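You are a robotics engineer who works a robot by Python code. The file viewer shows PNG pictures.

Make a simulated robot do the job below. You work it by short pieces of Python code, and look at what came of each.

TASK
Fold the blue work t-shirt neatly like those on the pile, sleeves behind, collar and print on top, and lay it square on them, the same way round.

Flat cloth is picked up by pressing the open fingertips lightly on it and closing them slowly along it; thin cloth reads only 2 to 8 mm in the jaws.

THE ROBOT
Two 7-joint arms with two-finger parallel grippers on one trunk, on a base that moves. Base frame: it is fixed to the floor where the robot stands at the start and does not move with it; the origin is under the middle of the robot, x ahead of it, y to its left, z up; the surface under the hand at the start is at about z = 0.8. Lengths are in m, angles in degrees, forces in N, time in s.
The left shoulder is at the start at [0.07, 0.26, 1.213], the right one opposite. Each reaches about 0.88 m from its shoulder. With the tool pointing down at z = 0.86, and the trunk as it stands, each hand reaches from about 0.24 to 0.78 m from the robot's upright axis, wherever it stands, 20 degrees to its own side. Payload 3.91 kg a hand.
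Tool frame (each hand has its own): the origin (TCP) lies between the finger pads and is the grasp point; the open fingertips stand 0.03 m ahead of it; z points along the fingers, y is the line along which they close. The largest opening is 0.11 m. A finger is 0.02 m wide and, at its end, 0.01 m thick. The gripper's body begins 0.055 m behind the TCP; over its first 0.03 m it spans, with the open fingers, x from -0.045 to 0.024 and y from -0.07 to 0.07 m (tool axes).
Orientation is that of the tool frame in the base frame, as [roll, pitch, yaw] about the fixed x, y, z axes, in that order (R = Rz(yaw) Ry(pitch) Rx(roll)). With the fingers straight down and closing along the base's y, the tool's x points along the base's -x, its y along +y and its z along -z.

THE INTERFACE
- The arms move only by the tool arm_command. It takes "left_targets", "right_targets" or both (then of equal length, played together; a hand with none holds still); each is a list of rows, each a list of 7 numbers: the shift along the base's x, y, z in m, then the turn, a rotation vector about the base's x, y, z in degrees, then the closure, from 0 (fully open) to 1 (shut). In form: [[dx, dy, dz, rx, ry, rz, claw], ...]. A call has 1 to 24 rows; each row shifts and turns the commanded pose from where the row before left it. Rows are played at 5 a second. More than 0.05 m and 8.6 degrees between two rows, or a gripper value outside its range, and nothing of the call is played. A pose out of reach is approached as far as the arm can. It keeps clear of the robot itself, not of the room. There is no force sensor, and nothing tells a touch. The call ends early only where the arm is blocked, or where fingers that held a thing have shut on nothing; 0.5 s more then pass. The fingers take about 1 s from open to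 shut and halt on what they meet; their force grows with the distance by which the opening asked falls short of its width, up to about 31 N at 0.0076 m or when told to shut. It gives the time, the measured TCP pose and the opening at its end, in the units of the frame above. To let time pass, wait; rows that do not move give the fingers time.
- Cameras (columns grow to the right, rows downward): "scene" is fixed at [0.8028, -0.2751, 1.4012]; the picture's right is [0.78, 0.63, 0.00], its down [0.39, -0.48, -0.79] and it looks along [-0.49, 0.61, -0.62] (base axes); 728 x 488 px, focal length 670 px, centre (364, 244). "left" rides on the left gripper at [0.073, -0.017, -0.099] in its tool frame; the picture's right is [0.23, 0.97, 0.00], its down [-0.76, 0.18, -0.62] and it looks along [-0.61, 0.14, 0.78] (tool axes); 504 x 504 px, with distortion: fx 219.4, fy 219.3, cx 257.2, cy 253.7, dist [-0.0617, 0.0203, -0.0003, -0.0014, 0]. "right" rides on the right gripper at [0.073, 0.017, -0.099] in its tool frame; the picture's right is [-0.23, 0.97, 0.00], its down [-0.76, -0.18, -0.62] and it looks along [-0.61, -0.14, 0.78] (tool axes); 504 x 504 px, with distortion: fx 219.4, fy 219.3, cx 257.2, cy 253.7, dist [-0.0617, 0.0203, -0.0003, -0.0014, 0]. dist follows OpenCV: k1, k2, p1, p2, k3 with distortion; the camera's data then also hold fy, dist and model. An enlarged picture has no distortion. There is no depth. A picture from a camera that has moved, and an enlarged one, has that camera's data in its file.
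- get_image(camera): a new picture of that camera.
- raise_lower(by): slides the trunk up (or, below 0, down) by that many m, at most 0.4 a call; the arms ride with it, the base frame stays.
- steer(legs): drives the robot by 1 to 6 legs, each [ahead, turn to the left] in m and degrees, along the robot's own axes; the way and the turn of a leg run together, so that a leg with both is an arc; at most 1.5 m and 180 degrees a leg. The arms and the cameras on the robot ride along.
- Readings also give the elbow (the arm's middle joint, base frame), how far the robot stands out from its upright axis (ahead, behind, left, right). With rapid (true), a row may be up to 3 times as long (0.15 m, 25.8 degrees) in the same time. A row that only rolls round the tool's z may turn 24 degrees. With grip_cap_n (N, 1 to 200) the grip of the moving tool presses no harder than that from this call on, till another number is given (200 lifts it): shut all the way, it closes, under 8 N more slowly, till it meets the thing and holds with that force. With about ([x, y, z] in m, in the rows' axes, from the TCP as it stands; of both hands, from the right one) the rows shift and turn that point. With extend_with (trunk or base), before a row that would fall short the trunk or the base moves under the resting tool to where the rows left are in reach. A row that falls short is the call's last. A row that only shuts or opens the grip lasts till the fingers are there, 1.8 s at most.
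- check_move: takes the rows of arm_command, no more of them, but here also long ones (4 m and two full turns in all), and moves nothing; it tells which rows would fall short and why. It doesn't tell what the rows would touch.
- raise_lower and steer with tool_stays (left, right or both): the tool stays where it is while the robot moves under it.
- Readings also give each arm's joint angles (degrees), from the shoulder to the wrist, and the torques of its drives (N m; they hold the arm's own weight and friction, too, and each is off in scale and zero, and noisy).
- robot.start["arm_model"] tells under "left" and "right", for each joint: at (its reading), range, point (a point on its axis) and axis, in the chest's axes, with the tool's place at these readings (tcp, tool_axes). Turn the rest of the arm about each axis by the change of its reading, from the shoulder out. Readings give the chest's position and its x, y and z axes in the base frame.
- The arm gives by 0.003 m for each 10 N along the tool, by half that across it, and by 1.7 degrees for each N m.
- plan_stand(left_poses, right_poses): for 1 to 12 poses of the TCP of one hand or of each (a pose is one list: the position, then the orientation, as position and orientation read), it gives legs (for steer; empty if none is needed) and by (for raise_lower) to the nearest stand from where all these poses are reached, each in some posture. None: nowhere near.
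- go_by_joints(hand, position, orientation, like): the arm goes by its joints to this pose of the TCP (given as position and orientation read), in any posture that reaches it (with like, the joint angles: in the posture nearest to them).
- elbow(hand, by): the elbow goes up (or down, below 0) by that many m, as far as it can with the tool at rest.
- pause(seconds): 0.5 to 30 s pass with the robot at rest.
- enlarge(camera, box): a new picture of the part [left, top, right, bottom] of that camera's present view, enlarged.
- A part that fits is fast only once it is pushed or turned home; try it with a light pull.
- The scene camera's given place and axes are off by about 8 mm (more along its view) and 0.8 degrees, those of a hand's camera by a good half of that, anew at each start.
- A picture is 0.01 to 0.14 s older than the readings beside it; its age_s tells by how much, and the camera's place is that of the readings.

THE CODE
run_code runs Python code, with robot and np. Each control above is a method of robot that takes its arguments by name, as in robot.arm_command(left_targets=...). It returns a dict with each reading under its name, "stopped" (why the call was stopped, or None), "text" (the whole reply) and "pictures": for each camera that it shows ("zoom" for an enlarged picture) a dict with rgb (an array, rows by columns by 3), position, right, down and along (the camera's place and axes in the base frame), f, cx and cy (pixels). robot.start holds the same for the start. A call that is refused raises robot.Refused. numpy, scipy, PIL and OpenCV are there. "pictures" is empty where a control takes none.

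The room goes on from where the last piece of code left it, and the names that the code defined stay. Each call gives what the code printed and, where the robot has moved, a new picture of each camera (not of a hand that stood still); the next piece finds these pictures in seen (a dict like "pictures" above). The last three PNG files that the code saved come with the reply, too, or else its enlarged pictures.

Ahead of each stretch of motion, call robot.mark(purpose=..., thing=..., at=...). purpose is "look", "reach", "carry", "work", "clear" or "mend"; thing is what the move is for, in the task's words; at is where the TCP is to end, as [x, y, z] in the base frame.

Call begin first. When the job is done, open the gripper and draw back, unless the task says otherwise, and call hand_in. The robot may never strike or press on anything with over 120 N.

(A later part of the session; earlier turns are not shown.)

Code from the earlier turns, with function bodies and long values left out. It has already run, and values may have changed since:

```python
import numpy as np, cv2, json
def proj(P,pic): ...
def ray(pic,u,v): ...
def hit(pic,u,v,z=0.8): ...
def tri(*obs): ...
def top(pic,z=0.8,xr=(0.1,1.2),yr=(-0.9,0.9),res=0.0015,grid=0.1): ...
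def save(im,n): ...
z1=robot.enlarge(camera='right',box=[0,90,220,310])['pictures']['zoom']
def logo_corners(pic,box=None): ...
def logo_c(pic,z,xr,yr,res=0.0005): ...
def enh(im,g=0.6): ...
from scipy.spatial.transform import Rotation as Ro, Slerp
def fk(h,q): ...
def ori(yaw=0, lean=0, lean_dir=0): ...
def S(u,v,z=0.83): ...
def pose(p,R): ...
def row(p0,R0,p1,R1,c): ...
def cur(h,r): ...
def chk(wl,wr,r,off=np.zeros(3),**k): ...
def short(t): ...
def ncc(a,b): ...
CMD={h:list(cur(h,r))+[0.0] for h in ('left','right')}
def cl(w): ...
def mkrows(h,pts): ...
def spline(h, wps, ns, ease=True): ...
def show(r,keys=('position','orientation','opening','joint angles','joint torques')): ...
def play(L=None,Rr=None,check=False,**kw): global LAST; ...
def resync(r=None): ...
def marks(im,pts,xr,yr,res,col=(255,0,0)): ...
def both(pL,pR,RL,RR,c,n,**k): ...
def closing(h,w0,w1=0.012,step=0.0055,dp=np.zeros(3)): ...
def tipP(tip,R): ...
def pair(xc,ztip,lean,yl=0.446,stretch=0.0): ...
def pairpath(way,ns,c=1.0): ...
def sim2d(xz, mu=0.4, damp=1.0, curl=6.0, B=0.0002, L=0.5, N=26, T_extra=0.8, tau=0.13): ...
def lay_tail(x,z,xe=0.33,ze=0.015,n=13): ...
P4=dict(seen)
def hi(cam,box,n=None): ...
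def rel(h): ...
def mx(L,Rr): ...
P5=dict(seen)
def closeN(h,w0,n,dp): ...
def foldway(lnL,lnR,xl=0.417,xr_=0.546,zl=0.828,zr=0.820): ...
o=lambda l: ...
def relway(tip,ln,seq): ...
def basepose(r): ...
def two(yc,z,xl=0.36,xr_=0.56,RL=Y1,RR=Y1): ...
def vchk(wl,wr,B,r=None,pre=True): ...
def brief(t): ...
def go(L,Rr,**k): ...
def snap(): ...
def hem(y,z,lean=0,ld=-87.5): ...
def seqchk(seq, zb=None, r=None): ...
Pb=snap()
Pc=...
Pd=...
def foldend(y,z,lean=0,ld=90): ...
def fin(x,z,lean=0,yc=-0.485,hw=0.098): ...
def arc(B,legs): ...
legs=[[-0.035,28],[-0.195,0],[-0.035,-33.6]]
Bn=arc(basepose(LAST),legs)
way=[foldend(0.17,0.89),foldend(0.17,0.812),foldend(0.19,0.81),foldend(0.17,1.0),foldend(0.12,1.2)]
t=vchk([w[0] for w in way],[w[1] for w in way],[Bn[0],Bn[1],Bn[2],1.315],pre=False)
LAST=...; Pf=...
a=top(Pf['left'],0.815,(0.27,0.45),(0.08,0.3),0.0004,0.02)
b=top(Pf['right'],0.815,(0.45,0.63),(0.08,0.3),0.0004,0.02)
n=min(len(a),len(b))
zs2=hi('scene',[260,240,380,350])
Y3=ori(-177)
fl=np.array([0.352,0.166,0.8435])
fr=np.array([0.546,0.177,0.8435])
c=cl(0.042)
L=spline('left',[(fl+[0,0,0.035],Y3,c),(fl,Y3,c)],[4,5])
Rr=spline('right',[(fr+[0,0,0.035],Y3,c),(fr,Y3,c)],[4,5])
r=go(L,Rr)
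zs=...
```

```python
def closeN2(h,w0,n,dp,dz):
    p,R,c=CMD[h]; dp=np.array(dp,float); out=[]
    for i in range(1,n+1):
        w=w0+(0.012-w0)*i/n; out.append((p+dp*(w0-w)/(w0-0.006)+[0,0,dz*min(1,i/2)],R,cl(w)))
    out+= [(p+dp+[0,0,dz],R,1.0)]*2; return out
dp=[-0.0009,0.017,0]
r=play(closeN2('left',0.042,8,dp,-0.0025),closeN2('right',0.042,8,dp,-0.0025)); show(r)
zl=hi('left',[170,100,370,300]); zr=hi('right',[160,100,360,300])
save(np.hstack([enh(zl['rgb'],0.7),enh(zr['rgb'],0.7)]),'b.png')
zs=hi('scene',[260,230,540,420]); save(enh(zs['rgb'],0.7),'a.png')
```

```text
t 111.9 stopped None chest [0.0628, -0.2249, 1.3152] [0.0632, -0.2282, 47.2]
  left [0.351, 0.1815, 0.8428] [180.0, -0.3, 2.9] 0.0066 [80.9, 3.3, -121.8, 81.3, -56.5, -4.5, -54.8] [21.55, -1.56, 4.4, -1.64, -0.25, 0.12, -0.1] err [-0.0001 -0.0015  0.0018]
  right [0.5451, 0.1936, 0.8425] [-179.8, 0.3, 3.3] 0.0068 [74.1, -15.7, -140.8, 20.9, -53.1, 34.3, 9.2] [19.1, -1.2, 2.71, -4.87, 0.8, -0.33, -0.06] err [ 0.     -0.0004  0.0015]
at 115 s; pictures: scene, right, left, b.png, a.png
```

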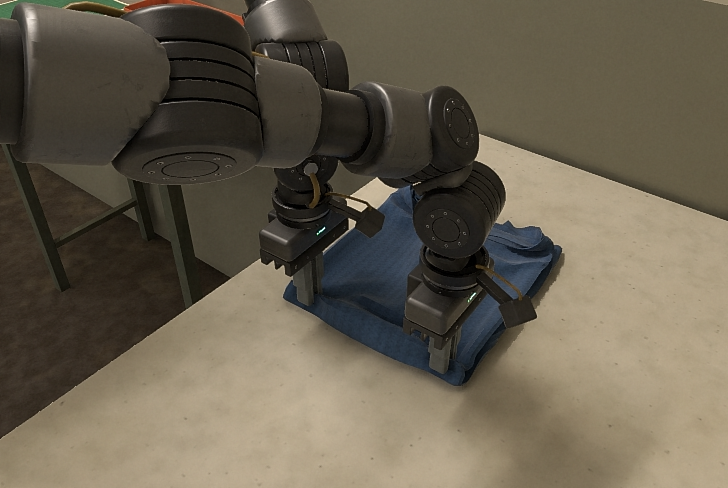

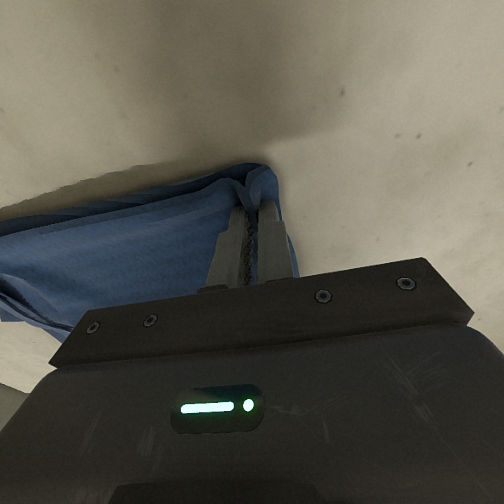

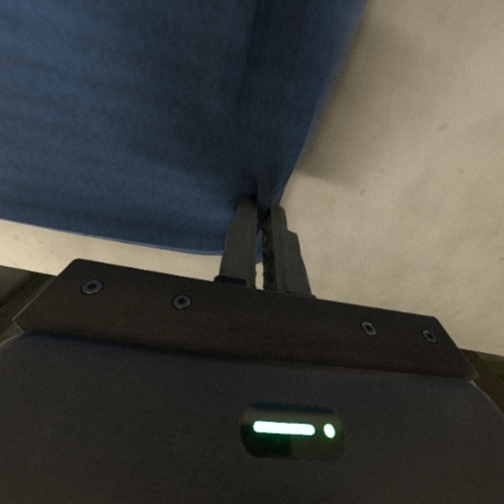

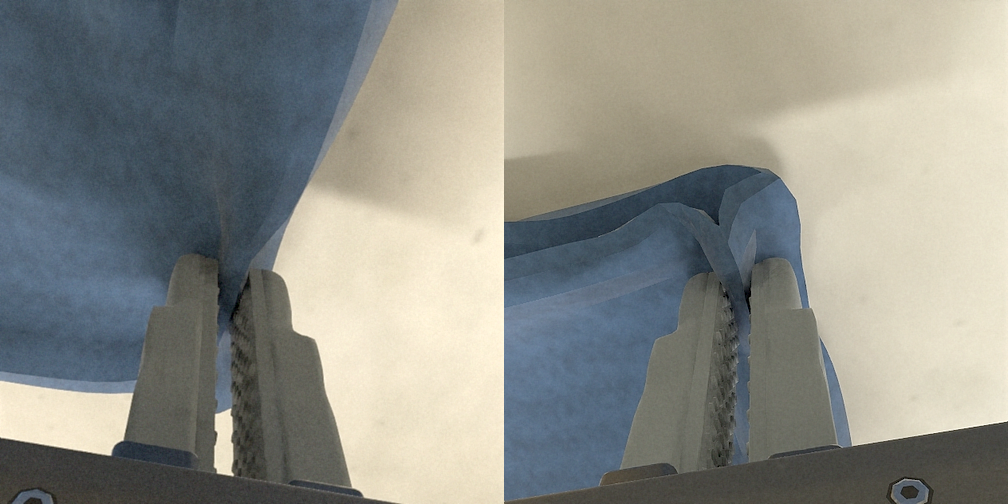

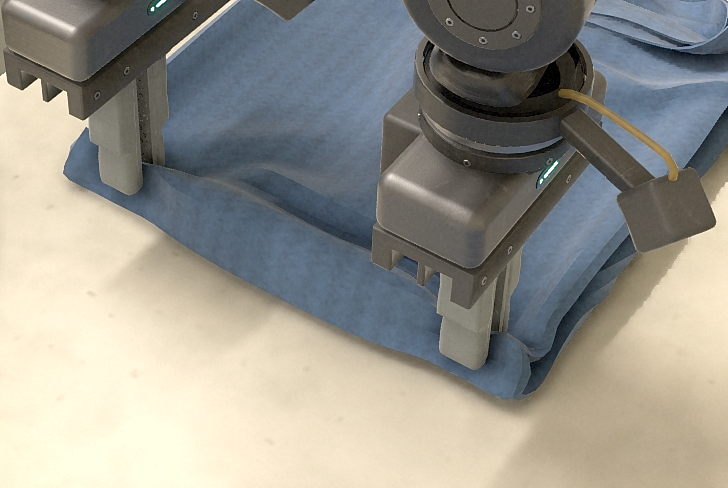

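```python
def fe(y,z):
    dx=-0.052*(y-0.188)
    return (tipP([0.3511+dx,y-0.0055,z],Y3),Y3),(tipP([0.5451+dx,y+0.0055,z],Y3),Y3)
robot.mark(purpose='carry',thing='folded blue work t-shirt to the pile',at=[0.66,-0.387,0.89])
L,Rr=pairpath([fe(0.19,0.88),fe(0.175,1.02),fe(0.14,1.13),fe(0.11,1.215)],[4,6,5,5])
r=go(L,Rr)
if r:
    Pg=snap()
```

```text
t 119.2 stopped None chest [0.0637, -0.2242, 1.3148] [0.0632, -0.2282, 47.2]
  left [0.3556, 0.1044, 1.2451] [179.9, 0.1, 2.9] 0.0064 [130.0, 2.4, -105.1, 103.0, -67.2, 36.1, -31.6] [18.85, 3.18, 6.6, -5.78, 0.0, 0.16, 0.02] err [ 0.0004 -0.0001  0.0001]
  right [0.5498, 0.1149, 1.2445] [-179.8, 0.3, 3.2] 0.0066 [127.3, 7.2, -123.2, 79.2, -70.0, 41.5, 22.2] [18.37, 4.11, 8.26, -5.77, 0.21, -0.35, -0.17] err [ 0.0006 -0.0006 -0.0005]
at 121 s; pictures: scene, right, left
```

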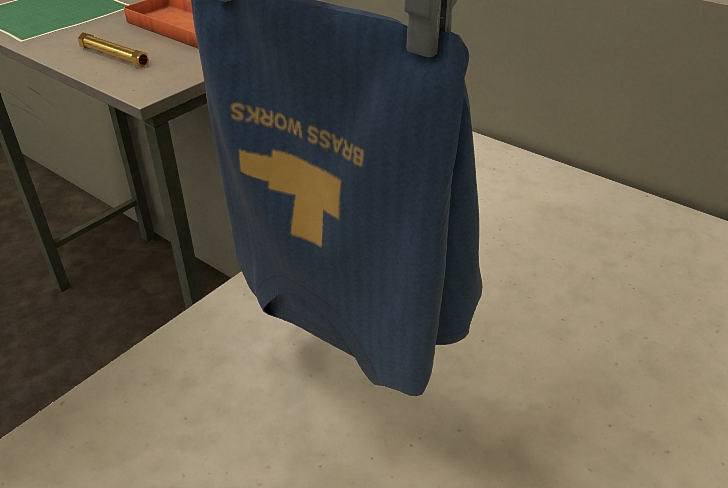

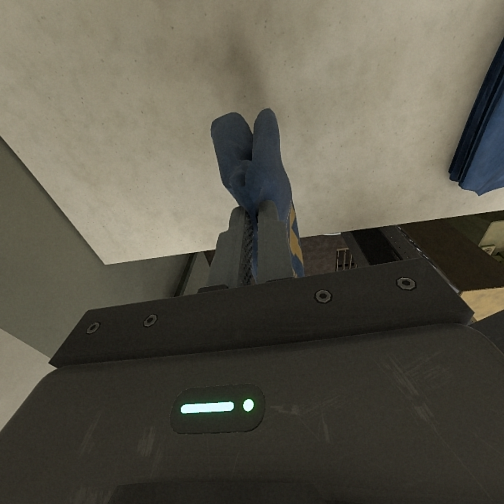

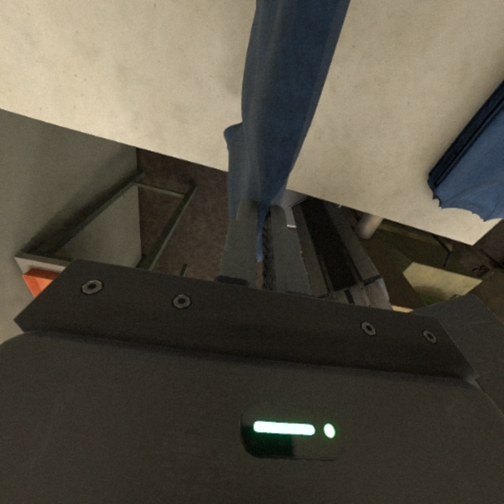

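```python
zs=hi('scene',[200,190,520,420]); zr=hi('right',[190,90,310,210]); zl=hi('left',[200,80,340,220])
save(enh(zs['rgb'],0.7),'a.png'); save(np.hstack([enh(zl['rgb'],0.7),enh(zr['rgb'],0.7)]),'b.png')
zp1=hi('left',[390,60,504,250]); zp2=hi('right',[400,20,504,220])
xr,yr=(0.26,0.72),(-0.68,-0.26)
save(np.hstack([enh(top(P,0.838,xr,yr,0.0008,0.05),0.8) for P in (Pg['left'],Pg['right'],z1)]),'c.png')
```

```text
at 121 s; pictures: a.png, b.png, c.png
```

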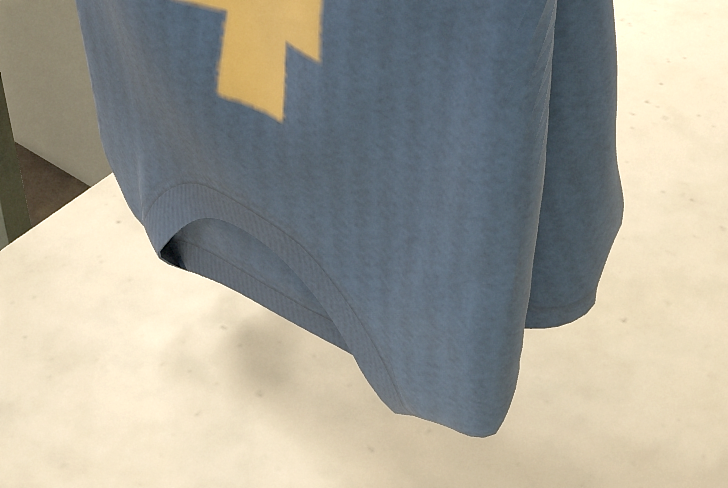

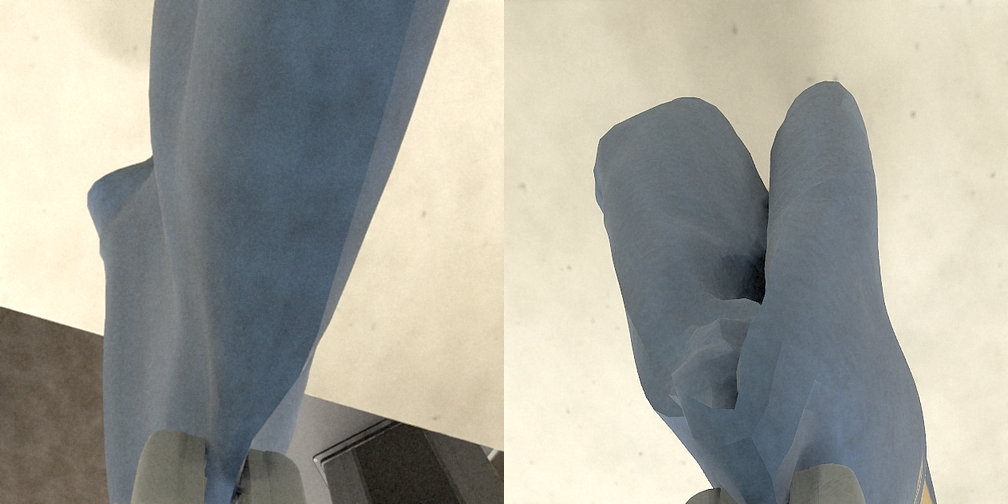

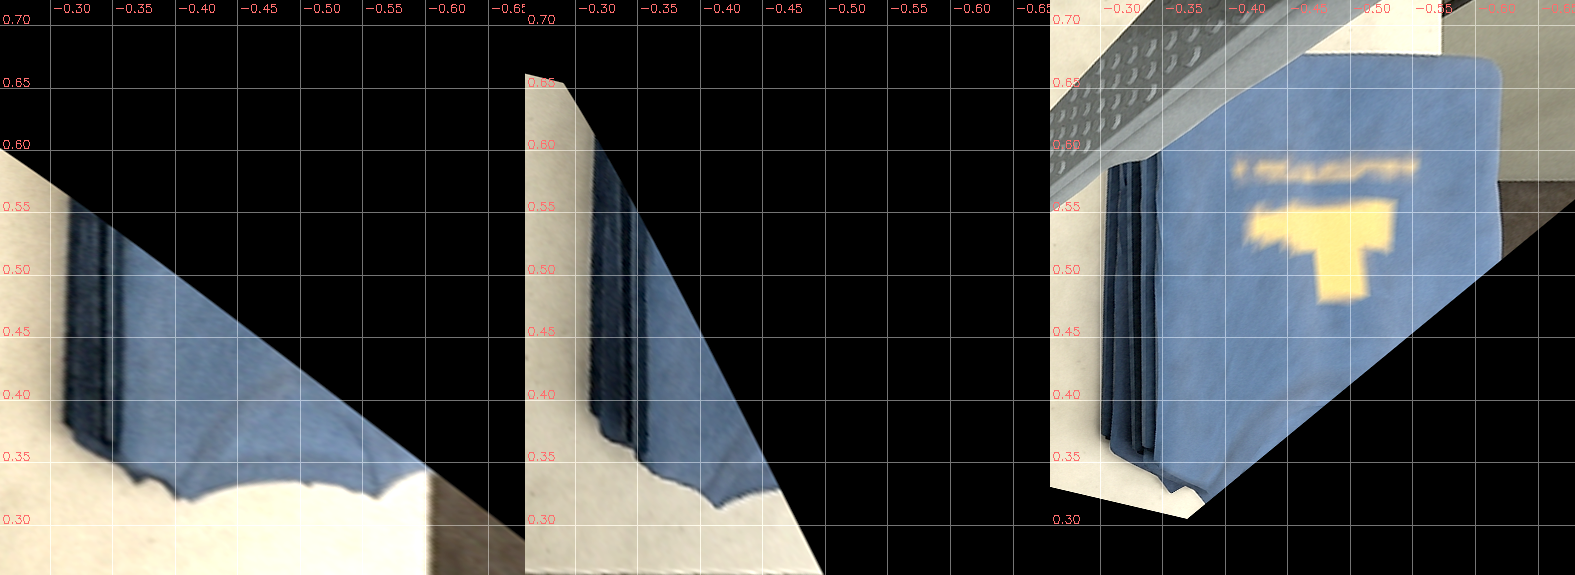

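```python
print('far shoulder',tri((zs,487,436),(zr,333,82)))
print('far hem',tri((zs,594,300),(zr,95,160)),tri((zs,560,325),(zr,185,97)))
def hity(pic,u,v,y):
    d=ray(pic,u,v); return pic['position']+d*(y-pic['position'][1])/d[1]
for nm,uv in (('neartip',(162,257)),('fartip',(397,412)),('farsh',(487,436)),('nearsh',(135,215))):
    print(nm,[np.round(hity(zs,*uv,y),3) for y in (0.08,0.10,0.12)])
for uv in ((333,82),(95,160),(185,97),(372,250)):
    print(uv,[np.round(hit(zr,*uv,z),3) for z in (0.88,0.93)])
print('left hem corner',[np.round(hit(zl,88,195,z),3) for z in (0.92,0.95)])
for P in (Pg['left'],Pg['right']): print(P['position'])
save(np.hstack([enh(zp1['rgb'],0.7),enh(zp2['rgb'],0.7)]),'a.png')
```

```text
far shoulder (array([0.58125864, 0.08509959, 0.88477587]), [0.0017711375027069682, 0.0017711375027068047])
far hem (array([0.56991531, 0.19634647, 0.87727593]), [0.0018050828190972366, 0.001805082819097173]) (array([0.58505579, 0.14432805, 0.91063222]), [0.006191680971008024, 0.006191680971007927])
neartip [array([0.373, 0.08 , 0.876]), array([0.348, 0.1  , 0.846]), array([0.324, 0.12 , 0.817])]
fartip [array([0.531, 0.08 , 0.869]), array([0.516, 0.1  , 0.839]), array([0.5  , 0.12 , 0.809])]
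farsh [array([0.582, 0.08 , 0.891]), array([0.57 , 0.1  , 0.862]), array([0.558, 0.12 , 0.834])]
nearsh [array([0.355, 0.08 , 0.896]), array([0.33 , 0.1  , 0.867]), array([0.304, 0.12 , 0.839])]
(333, 82) [array([0.582, 0.086, 0.88 ]), array([0.587, 0.087, 0.93 ])]
(95, 160) [array([0.572, 0.197, 0.88 ]), array([0.578, 0.186, 0.93 ])]
(185, 97) [array([0.588, 0.15 , 0.88 ]), array([0.592, 0.145, 0.93 ])]
(372, 250) [array([0.512, 0.076, 0.88 ]), array([0.525, 0.079, 0.93 ])]
left hem corner [array([0.345, 0.16 , 0.92 ]), array([0.351, 0.158, 0.95 ])]
[0.4272 0.1247 1.3442]
[0.6241 0.1011 1.3419]
at 121 s; pictures: a.png
```

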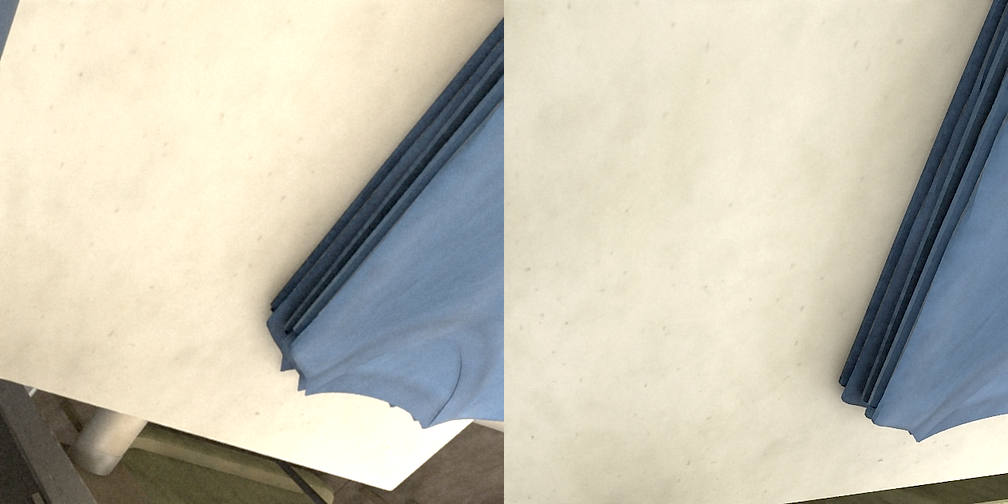

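```python
print('table leg foot',hit(zp1,95,462,0.0))
def fin(x,z,lean=0,yc=-0.486,hw=0.0973,rot=0):
    R=ori(-270+rot,lean,rot); e=np.array([-np.sin(np.radians(rot)),np.cos(np.radians(rot)),0]); c=np.array([x,yc,z])
    return (tipP(c+hw*e,R),R),(tipP(c-hw*e,R),R)
print(np.linalg.norm(CMD['left'][0]-CMD['right'][0])/2)
B0=basepose(LAST)
for leg,dz,adv in (([-0.135,-59],-0.12,[0.14,0]),([-0.135,-62],-0.12,[0.15,0]),([-0.15,-59],-0.12,[0.16,0]),([-0.12,-62],-0.12,[0.14,0])):
    B1=np.r_[arc(B0,[leg]),B0[3]]; B2=B1+[0,0,0,dz]; B3=np.r_[arc(B2,[adv]),B2[3]]
    seq=[(fin(0.33,1.225,yc=-0.46,rot=17),B1),(fin(0.215,1.23),B1),(fin(0.215,1.11),B2),(fin(0.33,1.105),B2),(fin(0.46,1.045),B2),(fin(0.46,1.045),B3),(fin(0.58,0.94),B3),(fin(0.66,0.865,-10),B3),(fin(0.70,0.875,0),B3),(fin(0.69,0.96,0),B3)]
    print(np.round(B1,3),np.round(B3,3),brief(short(seqchk(seq))))
```

```text
table leg foot [-0.20558677 -0.8885155   0.        ]
0.09715580270884486
[ -0.059  -0.263 -12.002   1.315] [  0.077  -0.292 -12.002   1.195] OK
[ -0.06   -0.26  -15.002   1.315] [  0.085  -0.298 -15.002   1.195] OK
[ -0.073  -0.267 -12.002   1.315] [  0.083  -0.301 -12.002   1.195] OK
[ -0.046  -0.256 -15.002   1.315] [  0.089  -0.292 -15.002   1.195] OK
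at 121 s; pictures: scene
```

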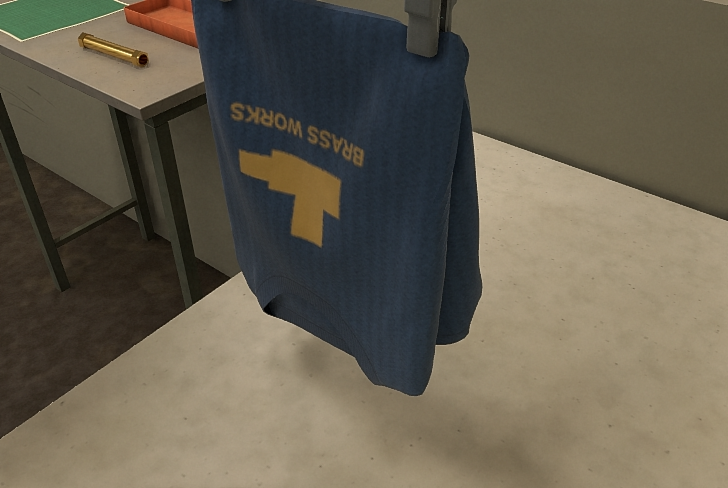

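```python
print(tri((zp1,97,470),(Pc['left'],354+(1040-900)/3,230+95/3)))
print(tri((zp1,97,470),(Pb['left'],354+(500-450)/3,230+95/3)))
a=hi('left',[290,180,460,350]); b=hi('right',[360,190,504,340])
save(np.hstack([enh(a['rgb'],0.5),enh(b['rgb'],0.5)]),'a.png')
save(np.hstack([enh(top(P,0.0,(-1.0,0.5),(-1.3,0.2),0.003,0.1),0.45) for P in (Pg['left'],Pg['right'],Pc['left'])]),'b.png')
```

```text
(array([-0.02440657, -0.58439784,  0.42256192]), [0.0021425876960041524, 0.0021425876960042022])
(array([-0.0073767 , -0.56467102,  0.45103644]), [0.001972867982227005, 0.001972867982227187])
at 121 s; pictures: a.png, b.png
```

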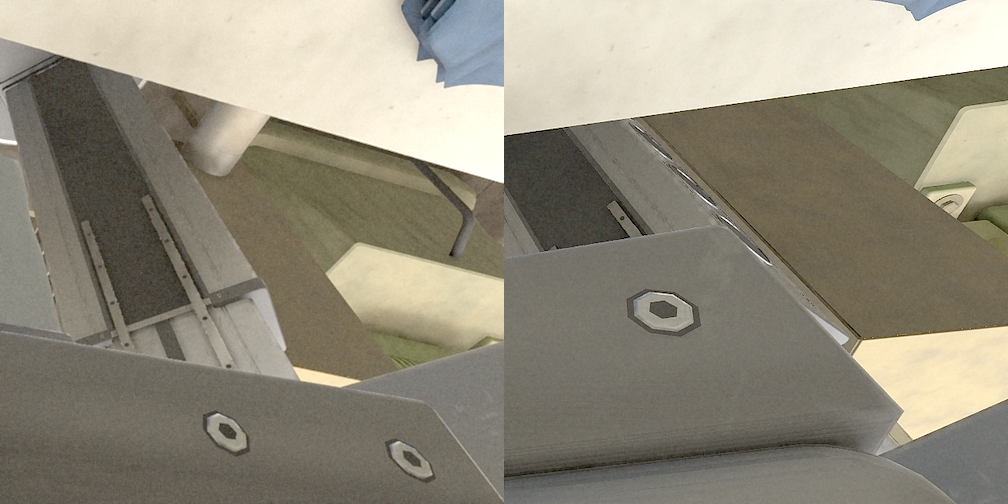

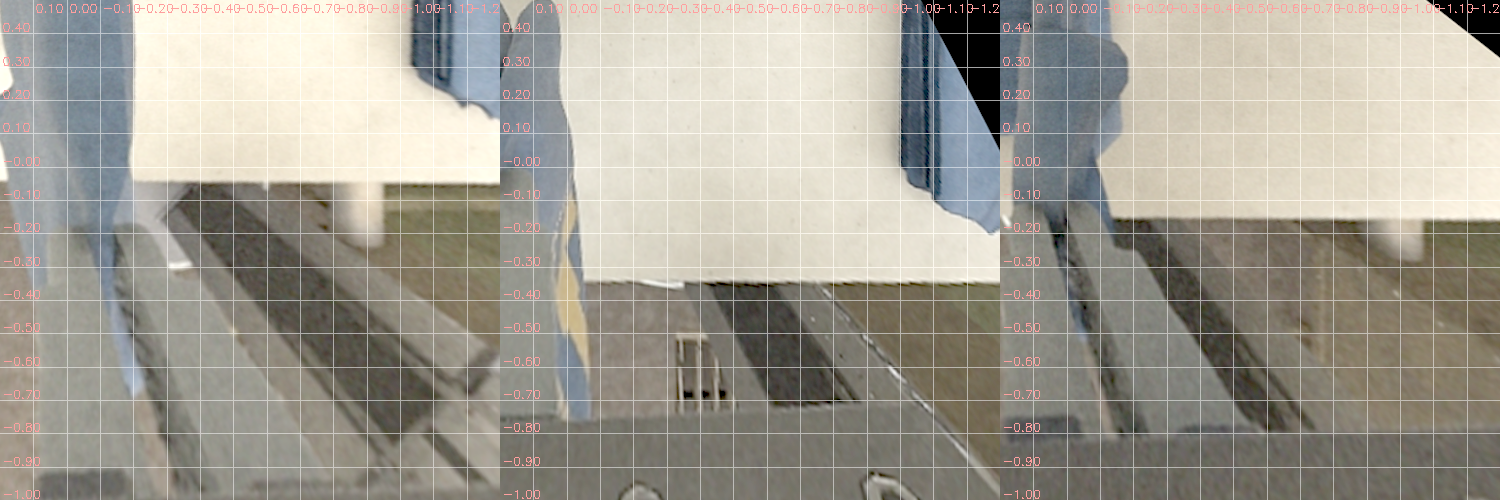

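```python
a=hi('left',[325,185,409,269])
def crop(P,b,k=6): return cv2.resize(P['rgb'][b[1]:b[3],b[0]:b[2]],None,fx=k,fy=k,interpolation=cv2.INTER_CUBIC)
save(np.hstack([enh(a['rgb'],0.45),enh(crop(Pc['left'],[350,215,434,299]),0.45),enh(crop(Pb['left'],[320,215,404,299]),0.45)]),'a.png')
for legs,dz,adv in (([[0,-30],[-0.125,-34]],-0.12,[0.14,4]),([[0,-30],[-0.12,-36]],-0.12,[0.14,6]),([[0,-30],[-0.10,-38]],-0.12,[0.13,8]),([[0,-36],[-0.10,-32]],-0.12,[0.13,8])):
    B1=np.r_[arc(B0,legs),B0[3]]; B2=B1+[0,0,0,dz]; B3=np.r_[arc(B2,[adv]),B2[3]]
    seq=[(fin(0.33,1.225,yc=-0.46,rot=15),B1),(fin(0.215,1.23),B1),(fin(0.215,1.11),B2),(fin(0.33,1.105),B2),(fin(0.46,1.045),B2),(fin(0.46,1.045),B3),(fin(0.58,0.94),B3),(fin(0.66,0.865,-5),B3),(fin(0.69,0.875,5),B3),(fin(0.68,0.96,0),B3)]
    print(np.round(B1,3),np.round(B3,3),brief(short(seqchk(seq))))
```

```text
[ -0.059  -0.224 -17.002   1.315] [  0.076  -0.26  -13.002   1.195] OK
[ -0.054  -0.222 -19.002   1.315] [  0.08   -0.261 -13.002   1.195] OK
[ -0.034  -0.221 -21.002   1.315] [  0.09   -0.259 -13.002   1.195] OK
[ -0.035  -0.216 -21.002   1.315] [  0.09   -0.254 -13.002   1.195] OK
at 121 s; pictures: scene, a.png
```

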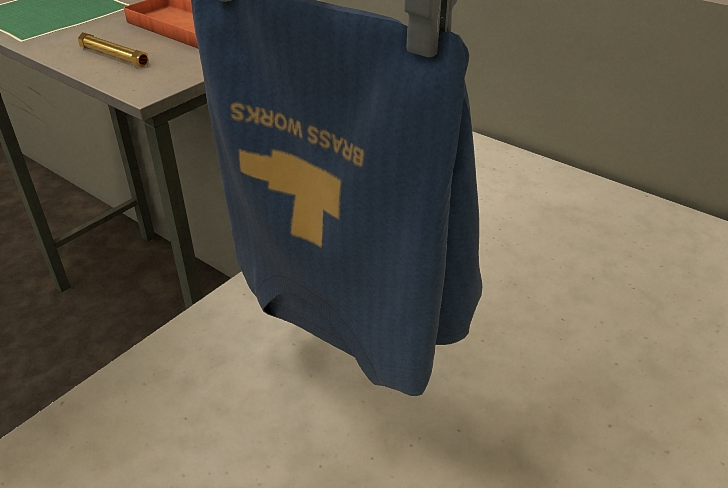

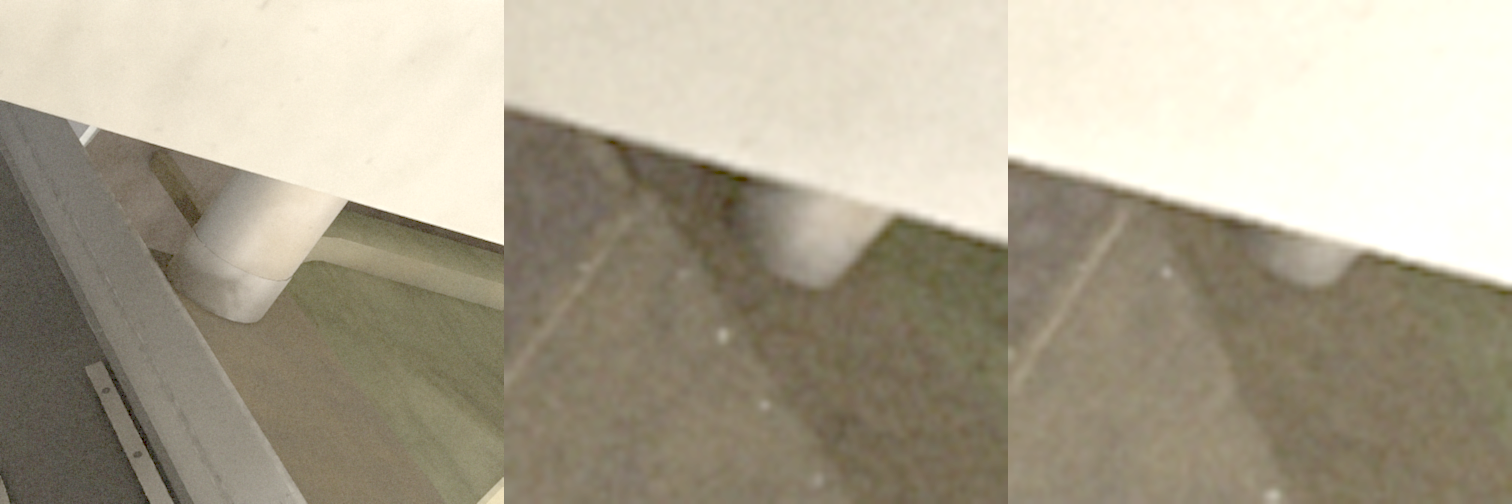

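```python
r=robot.steer(legs=[[0,-33],[-0.108,-34]]); LAST=r; resync(r); show(r); print(r['stands out'],r['left_elbow'],r['right_elbow'])
Ph=snap()
xr,yr=(0.2,0.74),(-0.70,-0.26)
save(np.hstack([enh(top(P,0.84,xr,yr,0.0008,0.05),0.8) for P in (Ph['left'],Ph['right'])]),'c.png')
```

```text
t 126.2 stopped stopped in leg 2: the robot was blocked (the scanner: something stands in the base's way); the commanded pose is now the measured one chest [0.034, -0.2292, 1.3148] [0.0333, -0.2297, 4.6]
  left [0.4712, -0.1835, 1.2449] [179.9, 0.1, -39.4] 0.0062 [129.9, 2.4, -105.1, 102.9, -67.3, 36.0, -31.5] [18.94, 2.22, 6.5, -5.72, 0.0, 0.18, 0.02] err [0. 0. 0.]
  right [0.6215, -0.3059, 1.2446] [-179.9, 0.2, -39.6] 0.0064 [127.3, 7.0, -123.1, 79.0, -70.2, 41.6, 22.5] [18.55, 4.13, 8.07, -5.52, 0.27, -0.26, -0.05] err [0. 0. 0.]
[0.64, 0.28, 0.32, 0.36] [0.379, 0.046, 1.552] [0.436, -0.479, 1.531]
at 128 s; pictures: scene, right, left, c.png
```

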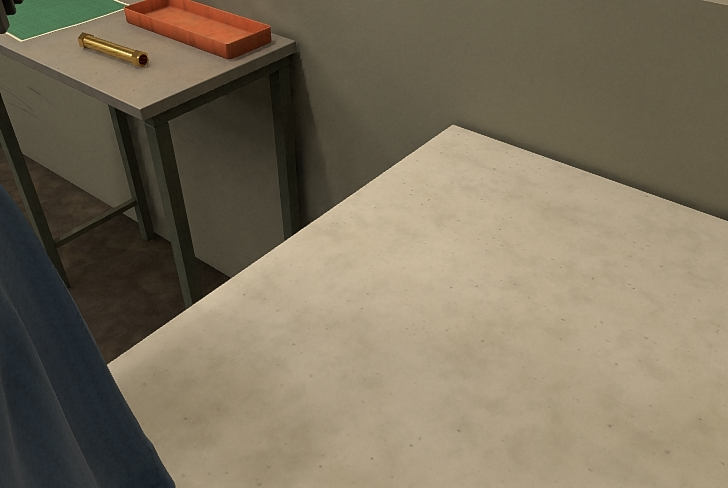

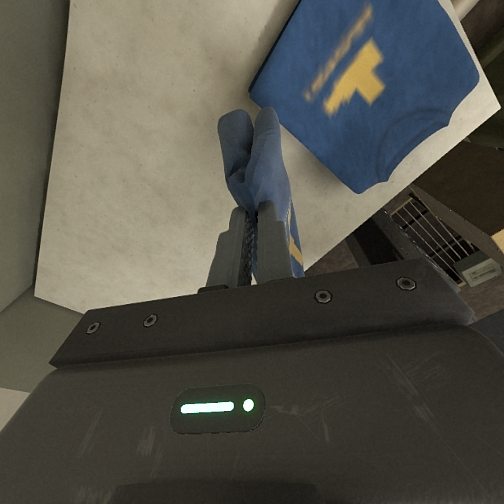

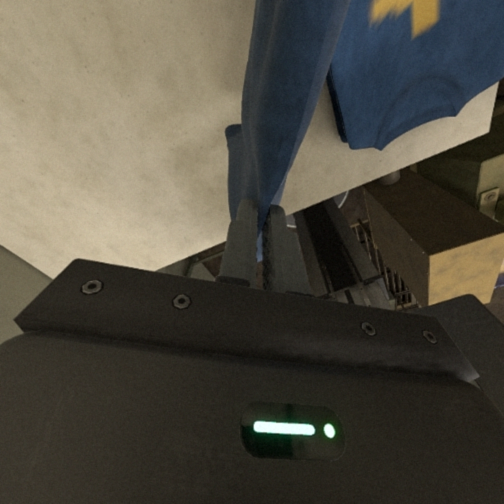

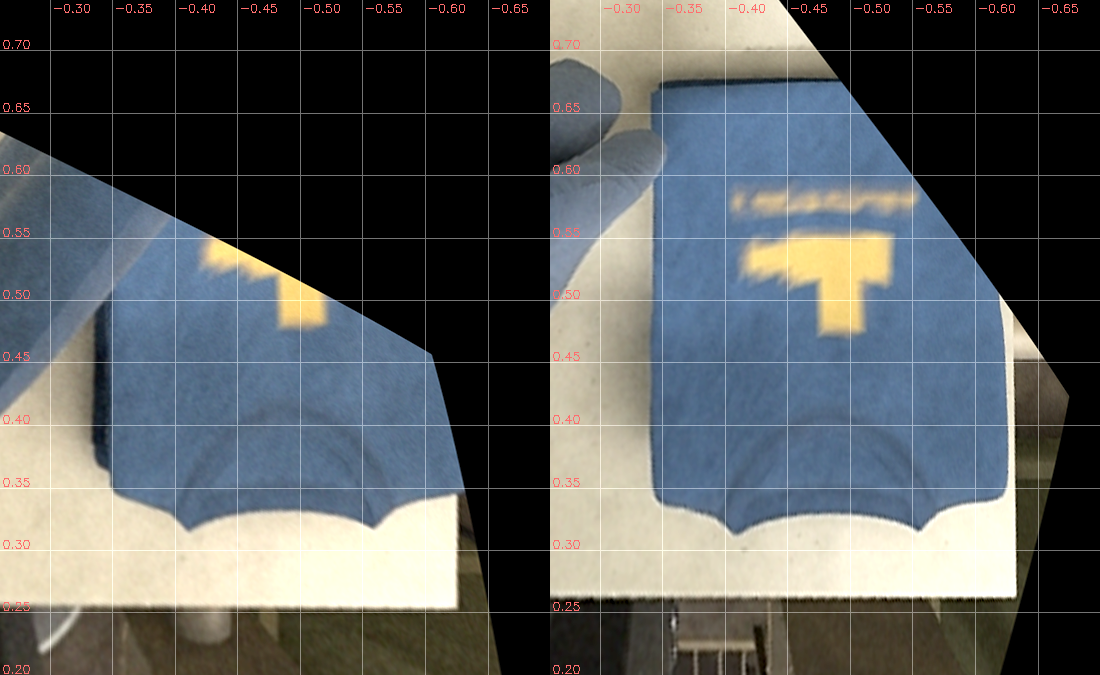

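```python
a=hi('right',[330,140,504,330]); b=hi('left',[310,130,504,324])
save(np.hstack([enh(a['rgb'],0.5),enh(b['rgb'],0.5)]),'a.png')
save(np.hstack([enh(top(P,0.0,(-1.3,0.2),(-1.2,0.3),0.003,0.1),0.45) for P in (Ph['left'],Ph['right'],P4['right'])]),'b.png')
print(r['text'])
```

```text
time: 126.2
left_position: [0.4712, -0.1835, 1.2449]
left_orientation: [179.9, 0.1, -39.4]
left_opening: 0.0062
left_joint angles: [129.9, 2.4, -105.1, 102.9, -67.3, 36.0, -31.5]
left_joint torques: [18.94, 2.22, 6.5, -5.72, 0.0, 0.18, 0.02]
left_elbow: [0.379, 0.046, 1.552]
right_position: [0.6215, -0.3059, 1.2446]
right_orientation: [-179.9, 0.2, -39.6]
right_opening: 0.0064
right_joint angles: [127.3, 7.0, -123.1, 79.0, -70.2, 41.6, 22.5]
right_joint torques: [18.55, 4.13, 8.07, -5.52, 0.27, -0.26, -0.05]
right_elbow: [0.436, -0.479, 1.531]
trunk travel left (down, up): [-0.825, 0.115]
robot x, y, heading: [0.0333, -0.2297, 4.6]
stands out: [0.64, 0.28, 0.32, 0.36]
chest position: [0.034, -0.2292, 1.3148]
chest axes: [[0.9968, 0.0801, -0.0003], [-0.0801, 0.9968, 0.0], [0.0003, 0.0, 1.0]]
stopped in leg 2: the robot was blocked (the scanner: something stands in the base's way); the commanded pose is now the measured one
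at 128 s; pictures: a.png, b.png
```

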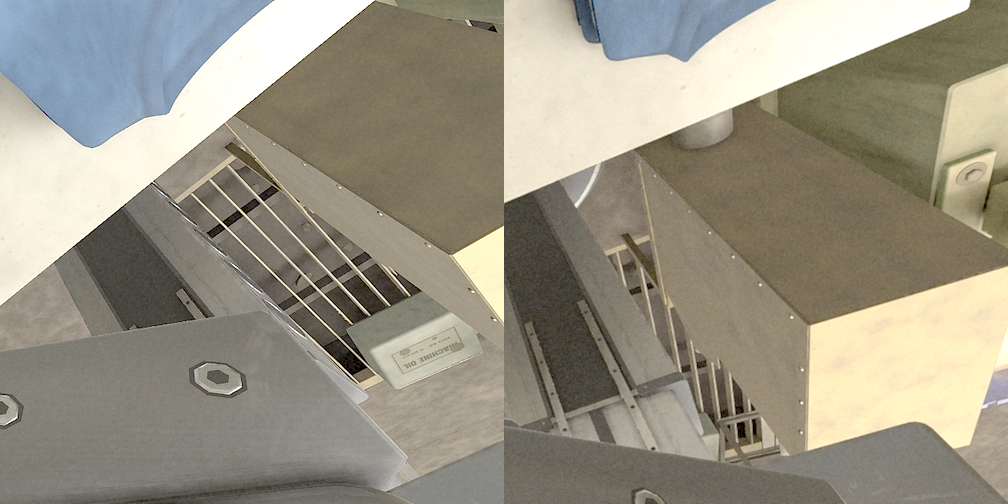

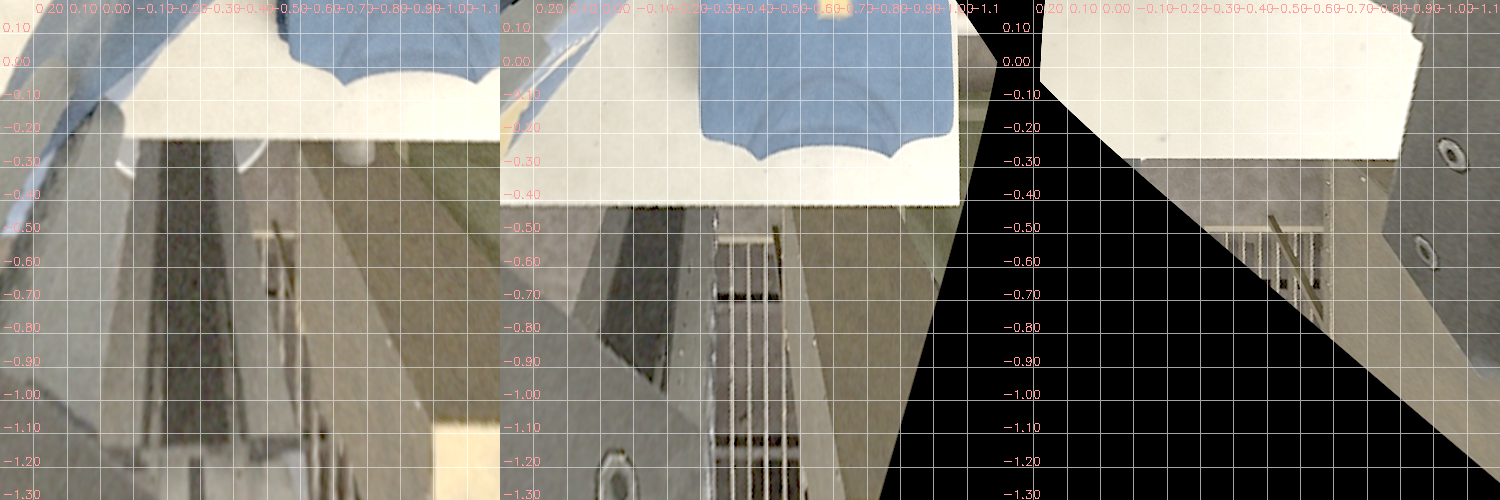

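```python
print('crate top corner',tri((a,452,252),(b,305,322)))
for nm,p,q in (('tipL',(0.316,-0.411),(0.312,-0.408)),('tipR',(0.317,-0.559),(0.315,-0.555)),('stemL',(0.478,-0.482),(0.472,-0.475)),('stemR',(0.479,-0.52),(0.473,-0.511))):
    print(nm,tri((Ph['left'],*proj([p[0],p[1],0.84],Ph['left'])),(Ph['right'],*proj([q[0],q[1],0.84],Ph['right']))))
print('stem/z1',tri((z1,*proj([0.478,-0.472,0.84],z1)),(Ph['right'],*proj([0.472,-0.475,0.84],Ph['right']))))
B0=basepose(LAST)
for hd in (-14,-18,-22):
  for zb in (1.195,1.15):
    for ln in (-15,-25):
        B1=B0+[0,0,hd-B0[2],0]; B2=np.r_[B1[:3],zb]; dz=B0[3]-zb
        seq=[(fin(0.42,1.225,yc=-0.46,rot=20,lean=ln/3),B1),(fin(0.22,1.11+dz,ln),B1),(fin(0.22,1.11,ln),B2),(fin(0.33,1.105,ln),B2),(fin(0.46,1.045,ln),B2),(fin(0.58,0.94,-5),B2),(fin(0.66,0.865,0),B2),(fin(0.69,0.875,8),B2),(fin(0.68,0.96,5),B2)]
        print(hd,zb,ln,brief(short(seqchk(seq))))
```

```text
crate top corner (array([-0.04375323, -0.50291208,  0.8584443 ]), [0.0020122164460012913, 0.0020122164460012557])
tipL (array([ 0.32087155, -0.40673815,  0.85193763]), [0.0004182967377446941, 0.000418296737744629])
tipR (array([ 0.32208487, -0.55129994,  0.85076061]), [0.0004586212449588704, 0.0004586212449590049])
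stemL (array([ 0.48070313, -0.47018387,  0.86244108]), [4.058092085894094e-05, 4.058092085891576e-05])
stemR (array([ 0.48246053, -0.50402922,  0.86575269]), [0.0006019169556804852, 0.0006019169556806274])
stem/z1 (array([ 0.47553261, -0.47281977,  0.84181471]), [0.0030348460982739236, 0.003034846098274087])
-14 1.195 -15 OK
-14 1.195 -25 OK
-14 1.15 -15 OK
-14 1.15 -25 OK
-18 1.195 -15 r:7(joint 3;0.005)
-18 1.195 -25 OK
-18 1.15 -15 OK
-18 1.15 -25 OK
-22 1.195 -15 r:7,8,9(joint 3;0.041)
-22 1.195 -25 r:7,8,9(joint 3;0.04)
-22 1.15 -15 r:7,8,9(joint 3;0.041)
-22 1.15 -25 r:5,7,8,9(joint 3, 5;0.013)
at 128 s; pictures: scene
```

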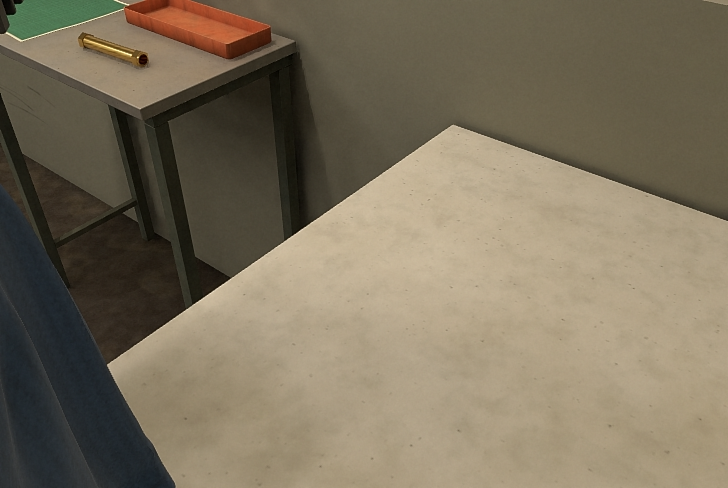

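```python
save(np.hstack([enh(crop(Pg['right'],[420,250,504,334]),0.5),enh(crop(Pd['left'],[420,250,504,334]),0.5),enh(crop(P5['right'],[0,310,84,394]),0.5)]),'a.png')
for leg in ([0.02,-18.6],[0.03,-19.6]):
  for zb in (1.195,1.16):
    for ln in (-20,-27):
        B1=np.r_[arc(B0,[leg]),B0[3]]; B2=np.r_[B1[:3],zb]; dz=B0[3]-zb
        seq=[(fin(0.42,1.225,yc=-0.46,rot=20,lean=ln/3),B1),(fin(0.22,1.11+dz,ln),B1),(fin(0.22,1.11,ln),B2),(fin(0.33,1.105,ln),B2),(fin(0.46,1.045,ln),B2),(fin(0.58,0.94,-10),B2),(fin(0.66,0.865,-3),B2),(fin(0.69,0.875,5),B2),(fin(0.68,0.96,5),B2)]
        print(np.round(B1,3),zb,ln,brief(short(seqchk(seq))))
```

```text
[  0.054  -0.231 -14.006   1.315] 1.195 -20 r:2,3(joint 3, 4;0.008)
[  0.054  -0.231 -14.006   1.315] 1.195 -27 OK
[  0.054  -0.231 -14.006   1.315] 1.16 -20 OK
[  0.054  -0.231 -14.006   1.315] 1.16 -27 OK
[  0.064  -0.232 -15.006   1.315] 1.195 -20 r:2,3(joint 4;0.019)
[  0.064  -0.232 -15.006   1.315] 1.195 -27 OK
[  0.064  -0.232 -15.006   1.315] 1.16 -20 OK
[  0.064  -0.232 -15.006   1.315] 1.16 -27 OK
at 128 s; pictures: scene, a.png
```

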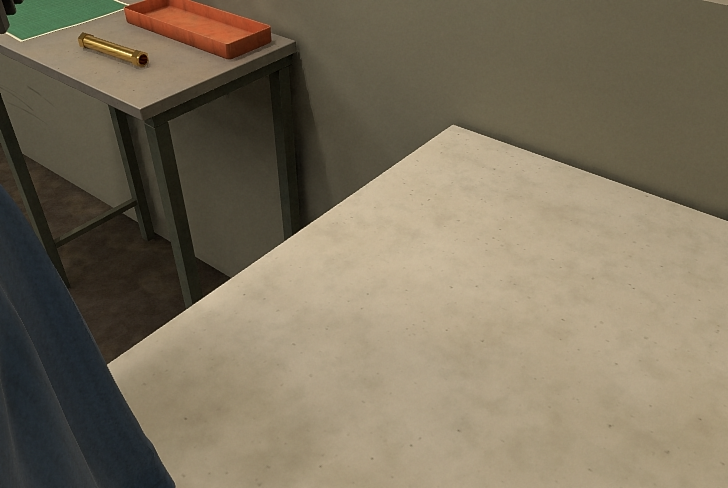

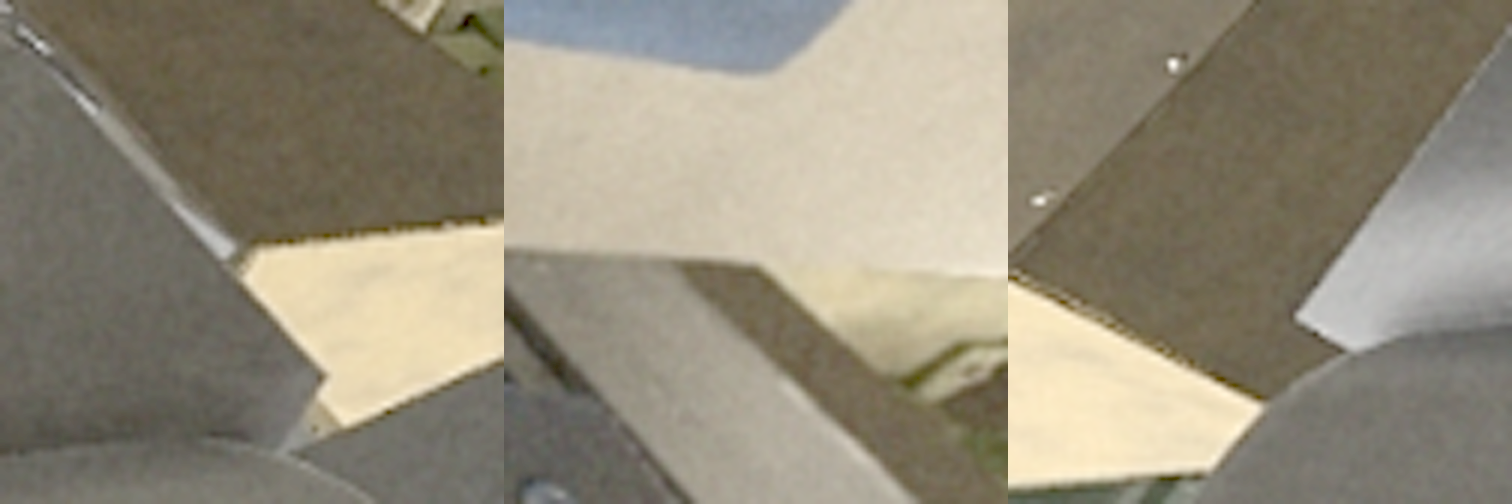

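```python
print('crate corner',tri((a,452,252),(b,305,322),(Pg['right'],461.2,290.5),(P5['right'],0,354.5)))
r=robot.steer(legs=[[0.025,-19]]); LAST=r; resync(r); show(r)
YC=-0.482
def fin(x,z,lean=0,yc=None,hw=0.0972,rot=0.5):
    if yc is None: yc=YC+(x-0.33)*np.tan(np.radians(0.5))
    R=ori(-270+rot,lean,rot); e=np.array([-np.sin(np.radians(rot)),np.cos(np.radians(rot)),0]); c=np.array([x,yc,z])
    return (tipP(c+hw*e,R),R),(tipP(c-hw*e,R),R)
if not r['stopped']:
    Pi=snap()
    c0=(CMD['left'][0]+CMD['right'][0])/2; d=CMD['left'][0]-CMD['right'][0]; rot0=np.degrees(np.arctan2(-d[0],d[1])); print(c0,rot0)
    way=[fin(c0[0]+(0.222-c0[0])*f,1.215+0.03*min(1,f*3),-25*f,c0[1]+(-0.483-c0[1])*f,rot=rot0+(0.5-rot0)*f) for f in (0.25,0.5,0.75,1)]
    L,Rr=pairpath(way,[4,4,4,5])
    r=go(L,Rr)
    if r:
        print(r['left_elbow'],r['right_elbow'],r['stands out']); Pj=snap()
```

```text
crate corner (array([-0.06171583, -0.50994922,  0.8423755 ]), [0.005560716807103214, 0.0014036882378850193, 0.0047459907542144126, 0.006495178575196106])
t 132.6 stopped stopped in leg 1: the robot was blocked (the scanner: something stands in the base's way); the commanded pose is now the measured one chest [0.0497, -0.2297, 1.3148] [0.0475, -0.2321, -7.4]
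  left [0.4869, -0.2752, 1.2449] [179.9, 0.1, -51.3] 0.0062 [129.9, 2.4, -105.1, 102.9, -67.3, 36.0, -31.5] [19.4, 2.33, 5.5, -5.25, -0.01, 0.15, 0.0] err [0. 0. 0.]
  right [0.6088, -0.426, 1.2446] [-179.9, 0.2, -51.5] 0.0064 [127.3, 7.0, -123.1, 79.0, -70.2, 41.6, 22.5] [18.36, 4.26, 8.19, -5.65, 0.31, -0.23, -0.1] err [0. 0. 0.]
at 133 s; pictures: scene, right, left
```

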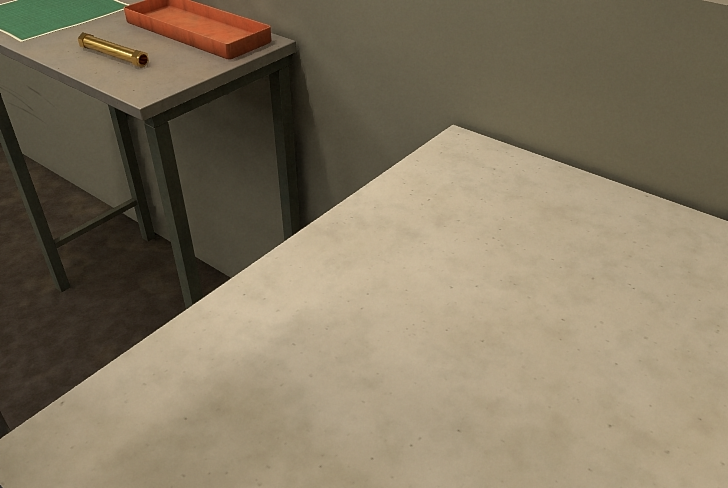

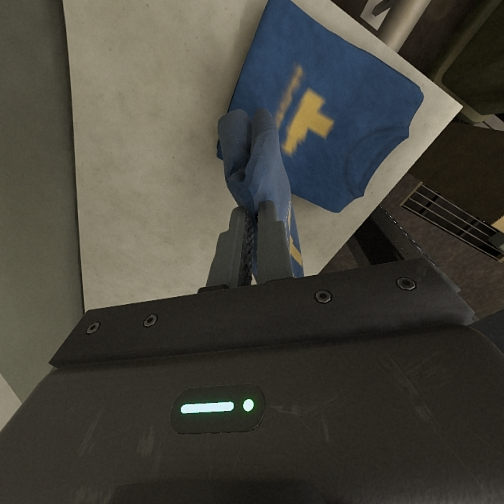

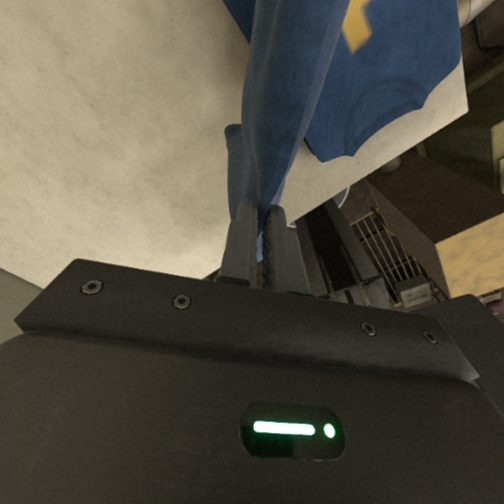

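```python
Pi=snap(); B0=basepose(LAST); print(B0)
def fin2(x,z,lean=0,side=0,yc=None,rot=0.5,hw=0.0972):
    if yc is None: yc=YC+(x-0.33)*np.tan(np.radians(0.5))
    R=ori(-270+rot,lean,rot); e=np.array([-np.sin(np.radians(rot)),np.cos(np.radians(rot)),0]); c=np.array([x,yc,z])
    RL=R*Ro.from_rotvec([0,np.radians(side),0])
    return (tipP(c+hw*e,RL),RL),(tipP(c-hw*e,R),R)
print(fin2(0.4,1.0,0,10)[0][1].as_matrix()[:,2])
for zb in (1.315,1.25,1.195,1.16):
  for ln in (-20,-27):
    for sd in (0,6,12):
        B2=np.r_[B0[:3],zb]; dz=B0[3]-zb
        seq=[(fin2(0.42,1.235,ln/3,sd/2,yc=-0.42,rot=22),B0),(fin2(0.225,1.11+dz,ln,sd),B0),(fin2(0.225,1.11,ln,sd),B2),(fin2(0.33,1.105,ln,sd),B2),(fin2(0.46,1.045,ln,sd),B2),(fin2(0.58,0.94,-10,sd),B2),(fin2(0.66,0.865,-3,sd),B2),(fin2(0.69,0.875,5,sd),B2),(fin2(0.68,0.96,5,sd),B2)]
        print(zb,ln,sd,brief(short(seqchk(seq))))
```

```text
[ 0.0497     -0.2297     -7.31333668  1.3148    ]
[ 0.00151535 -0.17364157 -0.98480775]
1.315 -20 0 l:6,7,8,9(joint 2;0.017) r:2,3,4(joint 3, 4;0.087)
1.315 -20 6 l:7,8,9(joint 2, 3;0.037) r:2,3,4(joint 3, 4;0.087)
1.315 -20 12 r:2,3,4(joint 3, 4;0.087)
1.315 -27 0 l:6,7,8,9(joint 2;0.023) r:2,3(joint 3, 4;0.057)
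1.315 -27 6 l:7,8,9(joint 2, 3;0.037) r:2,3(joint 3, 4;0.057)
1.315 -27 12 r:2,3(joint 3, 4;0.057)
1.25 -20 0 l:7,8,9(joint 2;0.101) r:2,3,4(joint 4;0.07)
1.25 -20 6 l:7(joint 2, 3;0.01) r:2,3,4(joint 4;0.07)
1.25 -20 12 r:2,3,4(joint 4;0.07)
1.25 -27 0 l:7,8,9(joint 2;0.101) r:2,3(joint 4;0.044)
1.25 -27 6 l:7(joint 2, 3;0.008) r:2,3(joint 4;0.044)
1.25 -27 12 r:2,3(joint 4;0.044)
1.195 -20 0 l:7,8,9(joint 2;0.089) r:2,3(joint 4;0.043)
1.195 -20 6 r:2,3(joint 4;0.043)
1.195 -20 12 r:2,3(joint 4;0.043)
1.195 -27 0 l:7,8,9(joint 2;0.089) r:2,3(joint 3, 4;0.014)
1.195 -27 6 r:2,3(joint 3, 4;0.014)
1.195 -27 12 r:2,3(joint 3, 4;0.014)
1.16 -20 0 l:7,8,9(robot's body;0.107) r:2,3(joint 1, 4;0.017)
1.16 -20 6 r:2,3(joint 1, 4;0.017)
1.16 -20 12 r:2,3(joint 1, 4;0.017)
1.16 -27 0 l:6,7,8,9(robot's body;0.007)
1.16 -27 6 OK
1.16 -27 12 OK
at 133 s; pictures: scene
```

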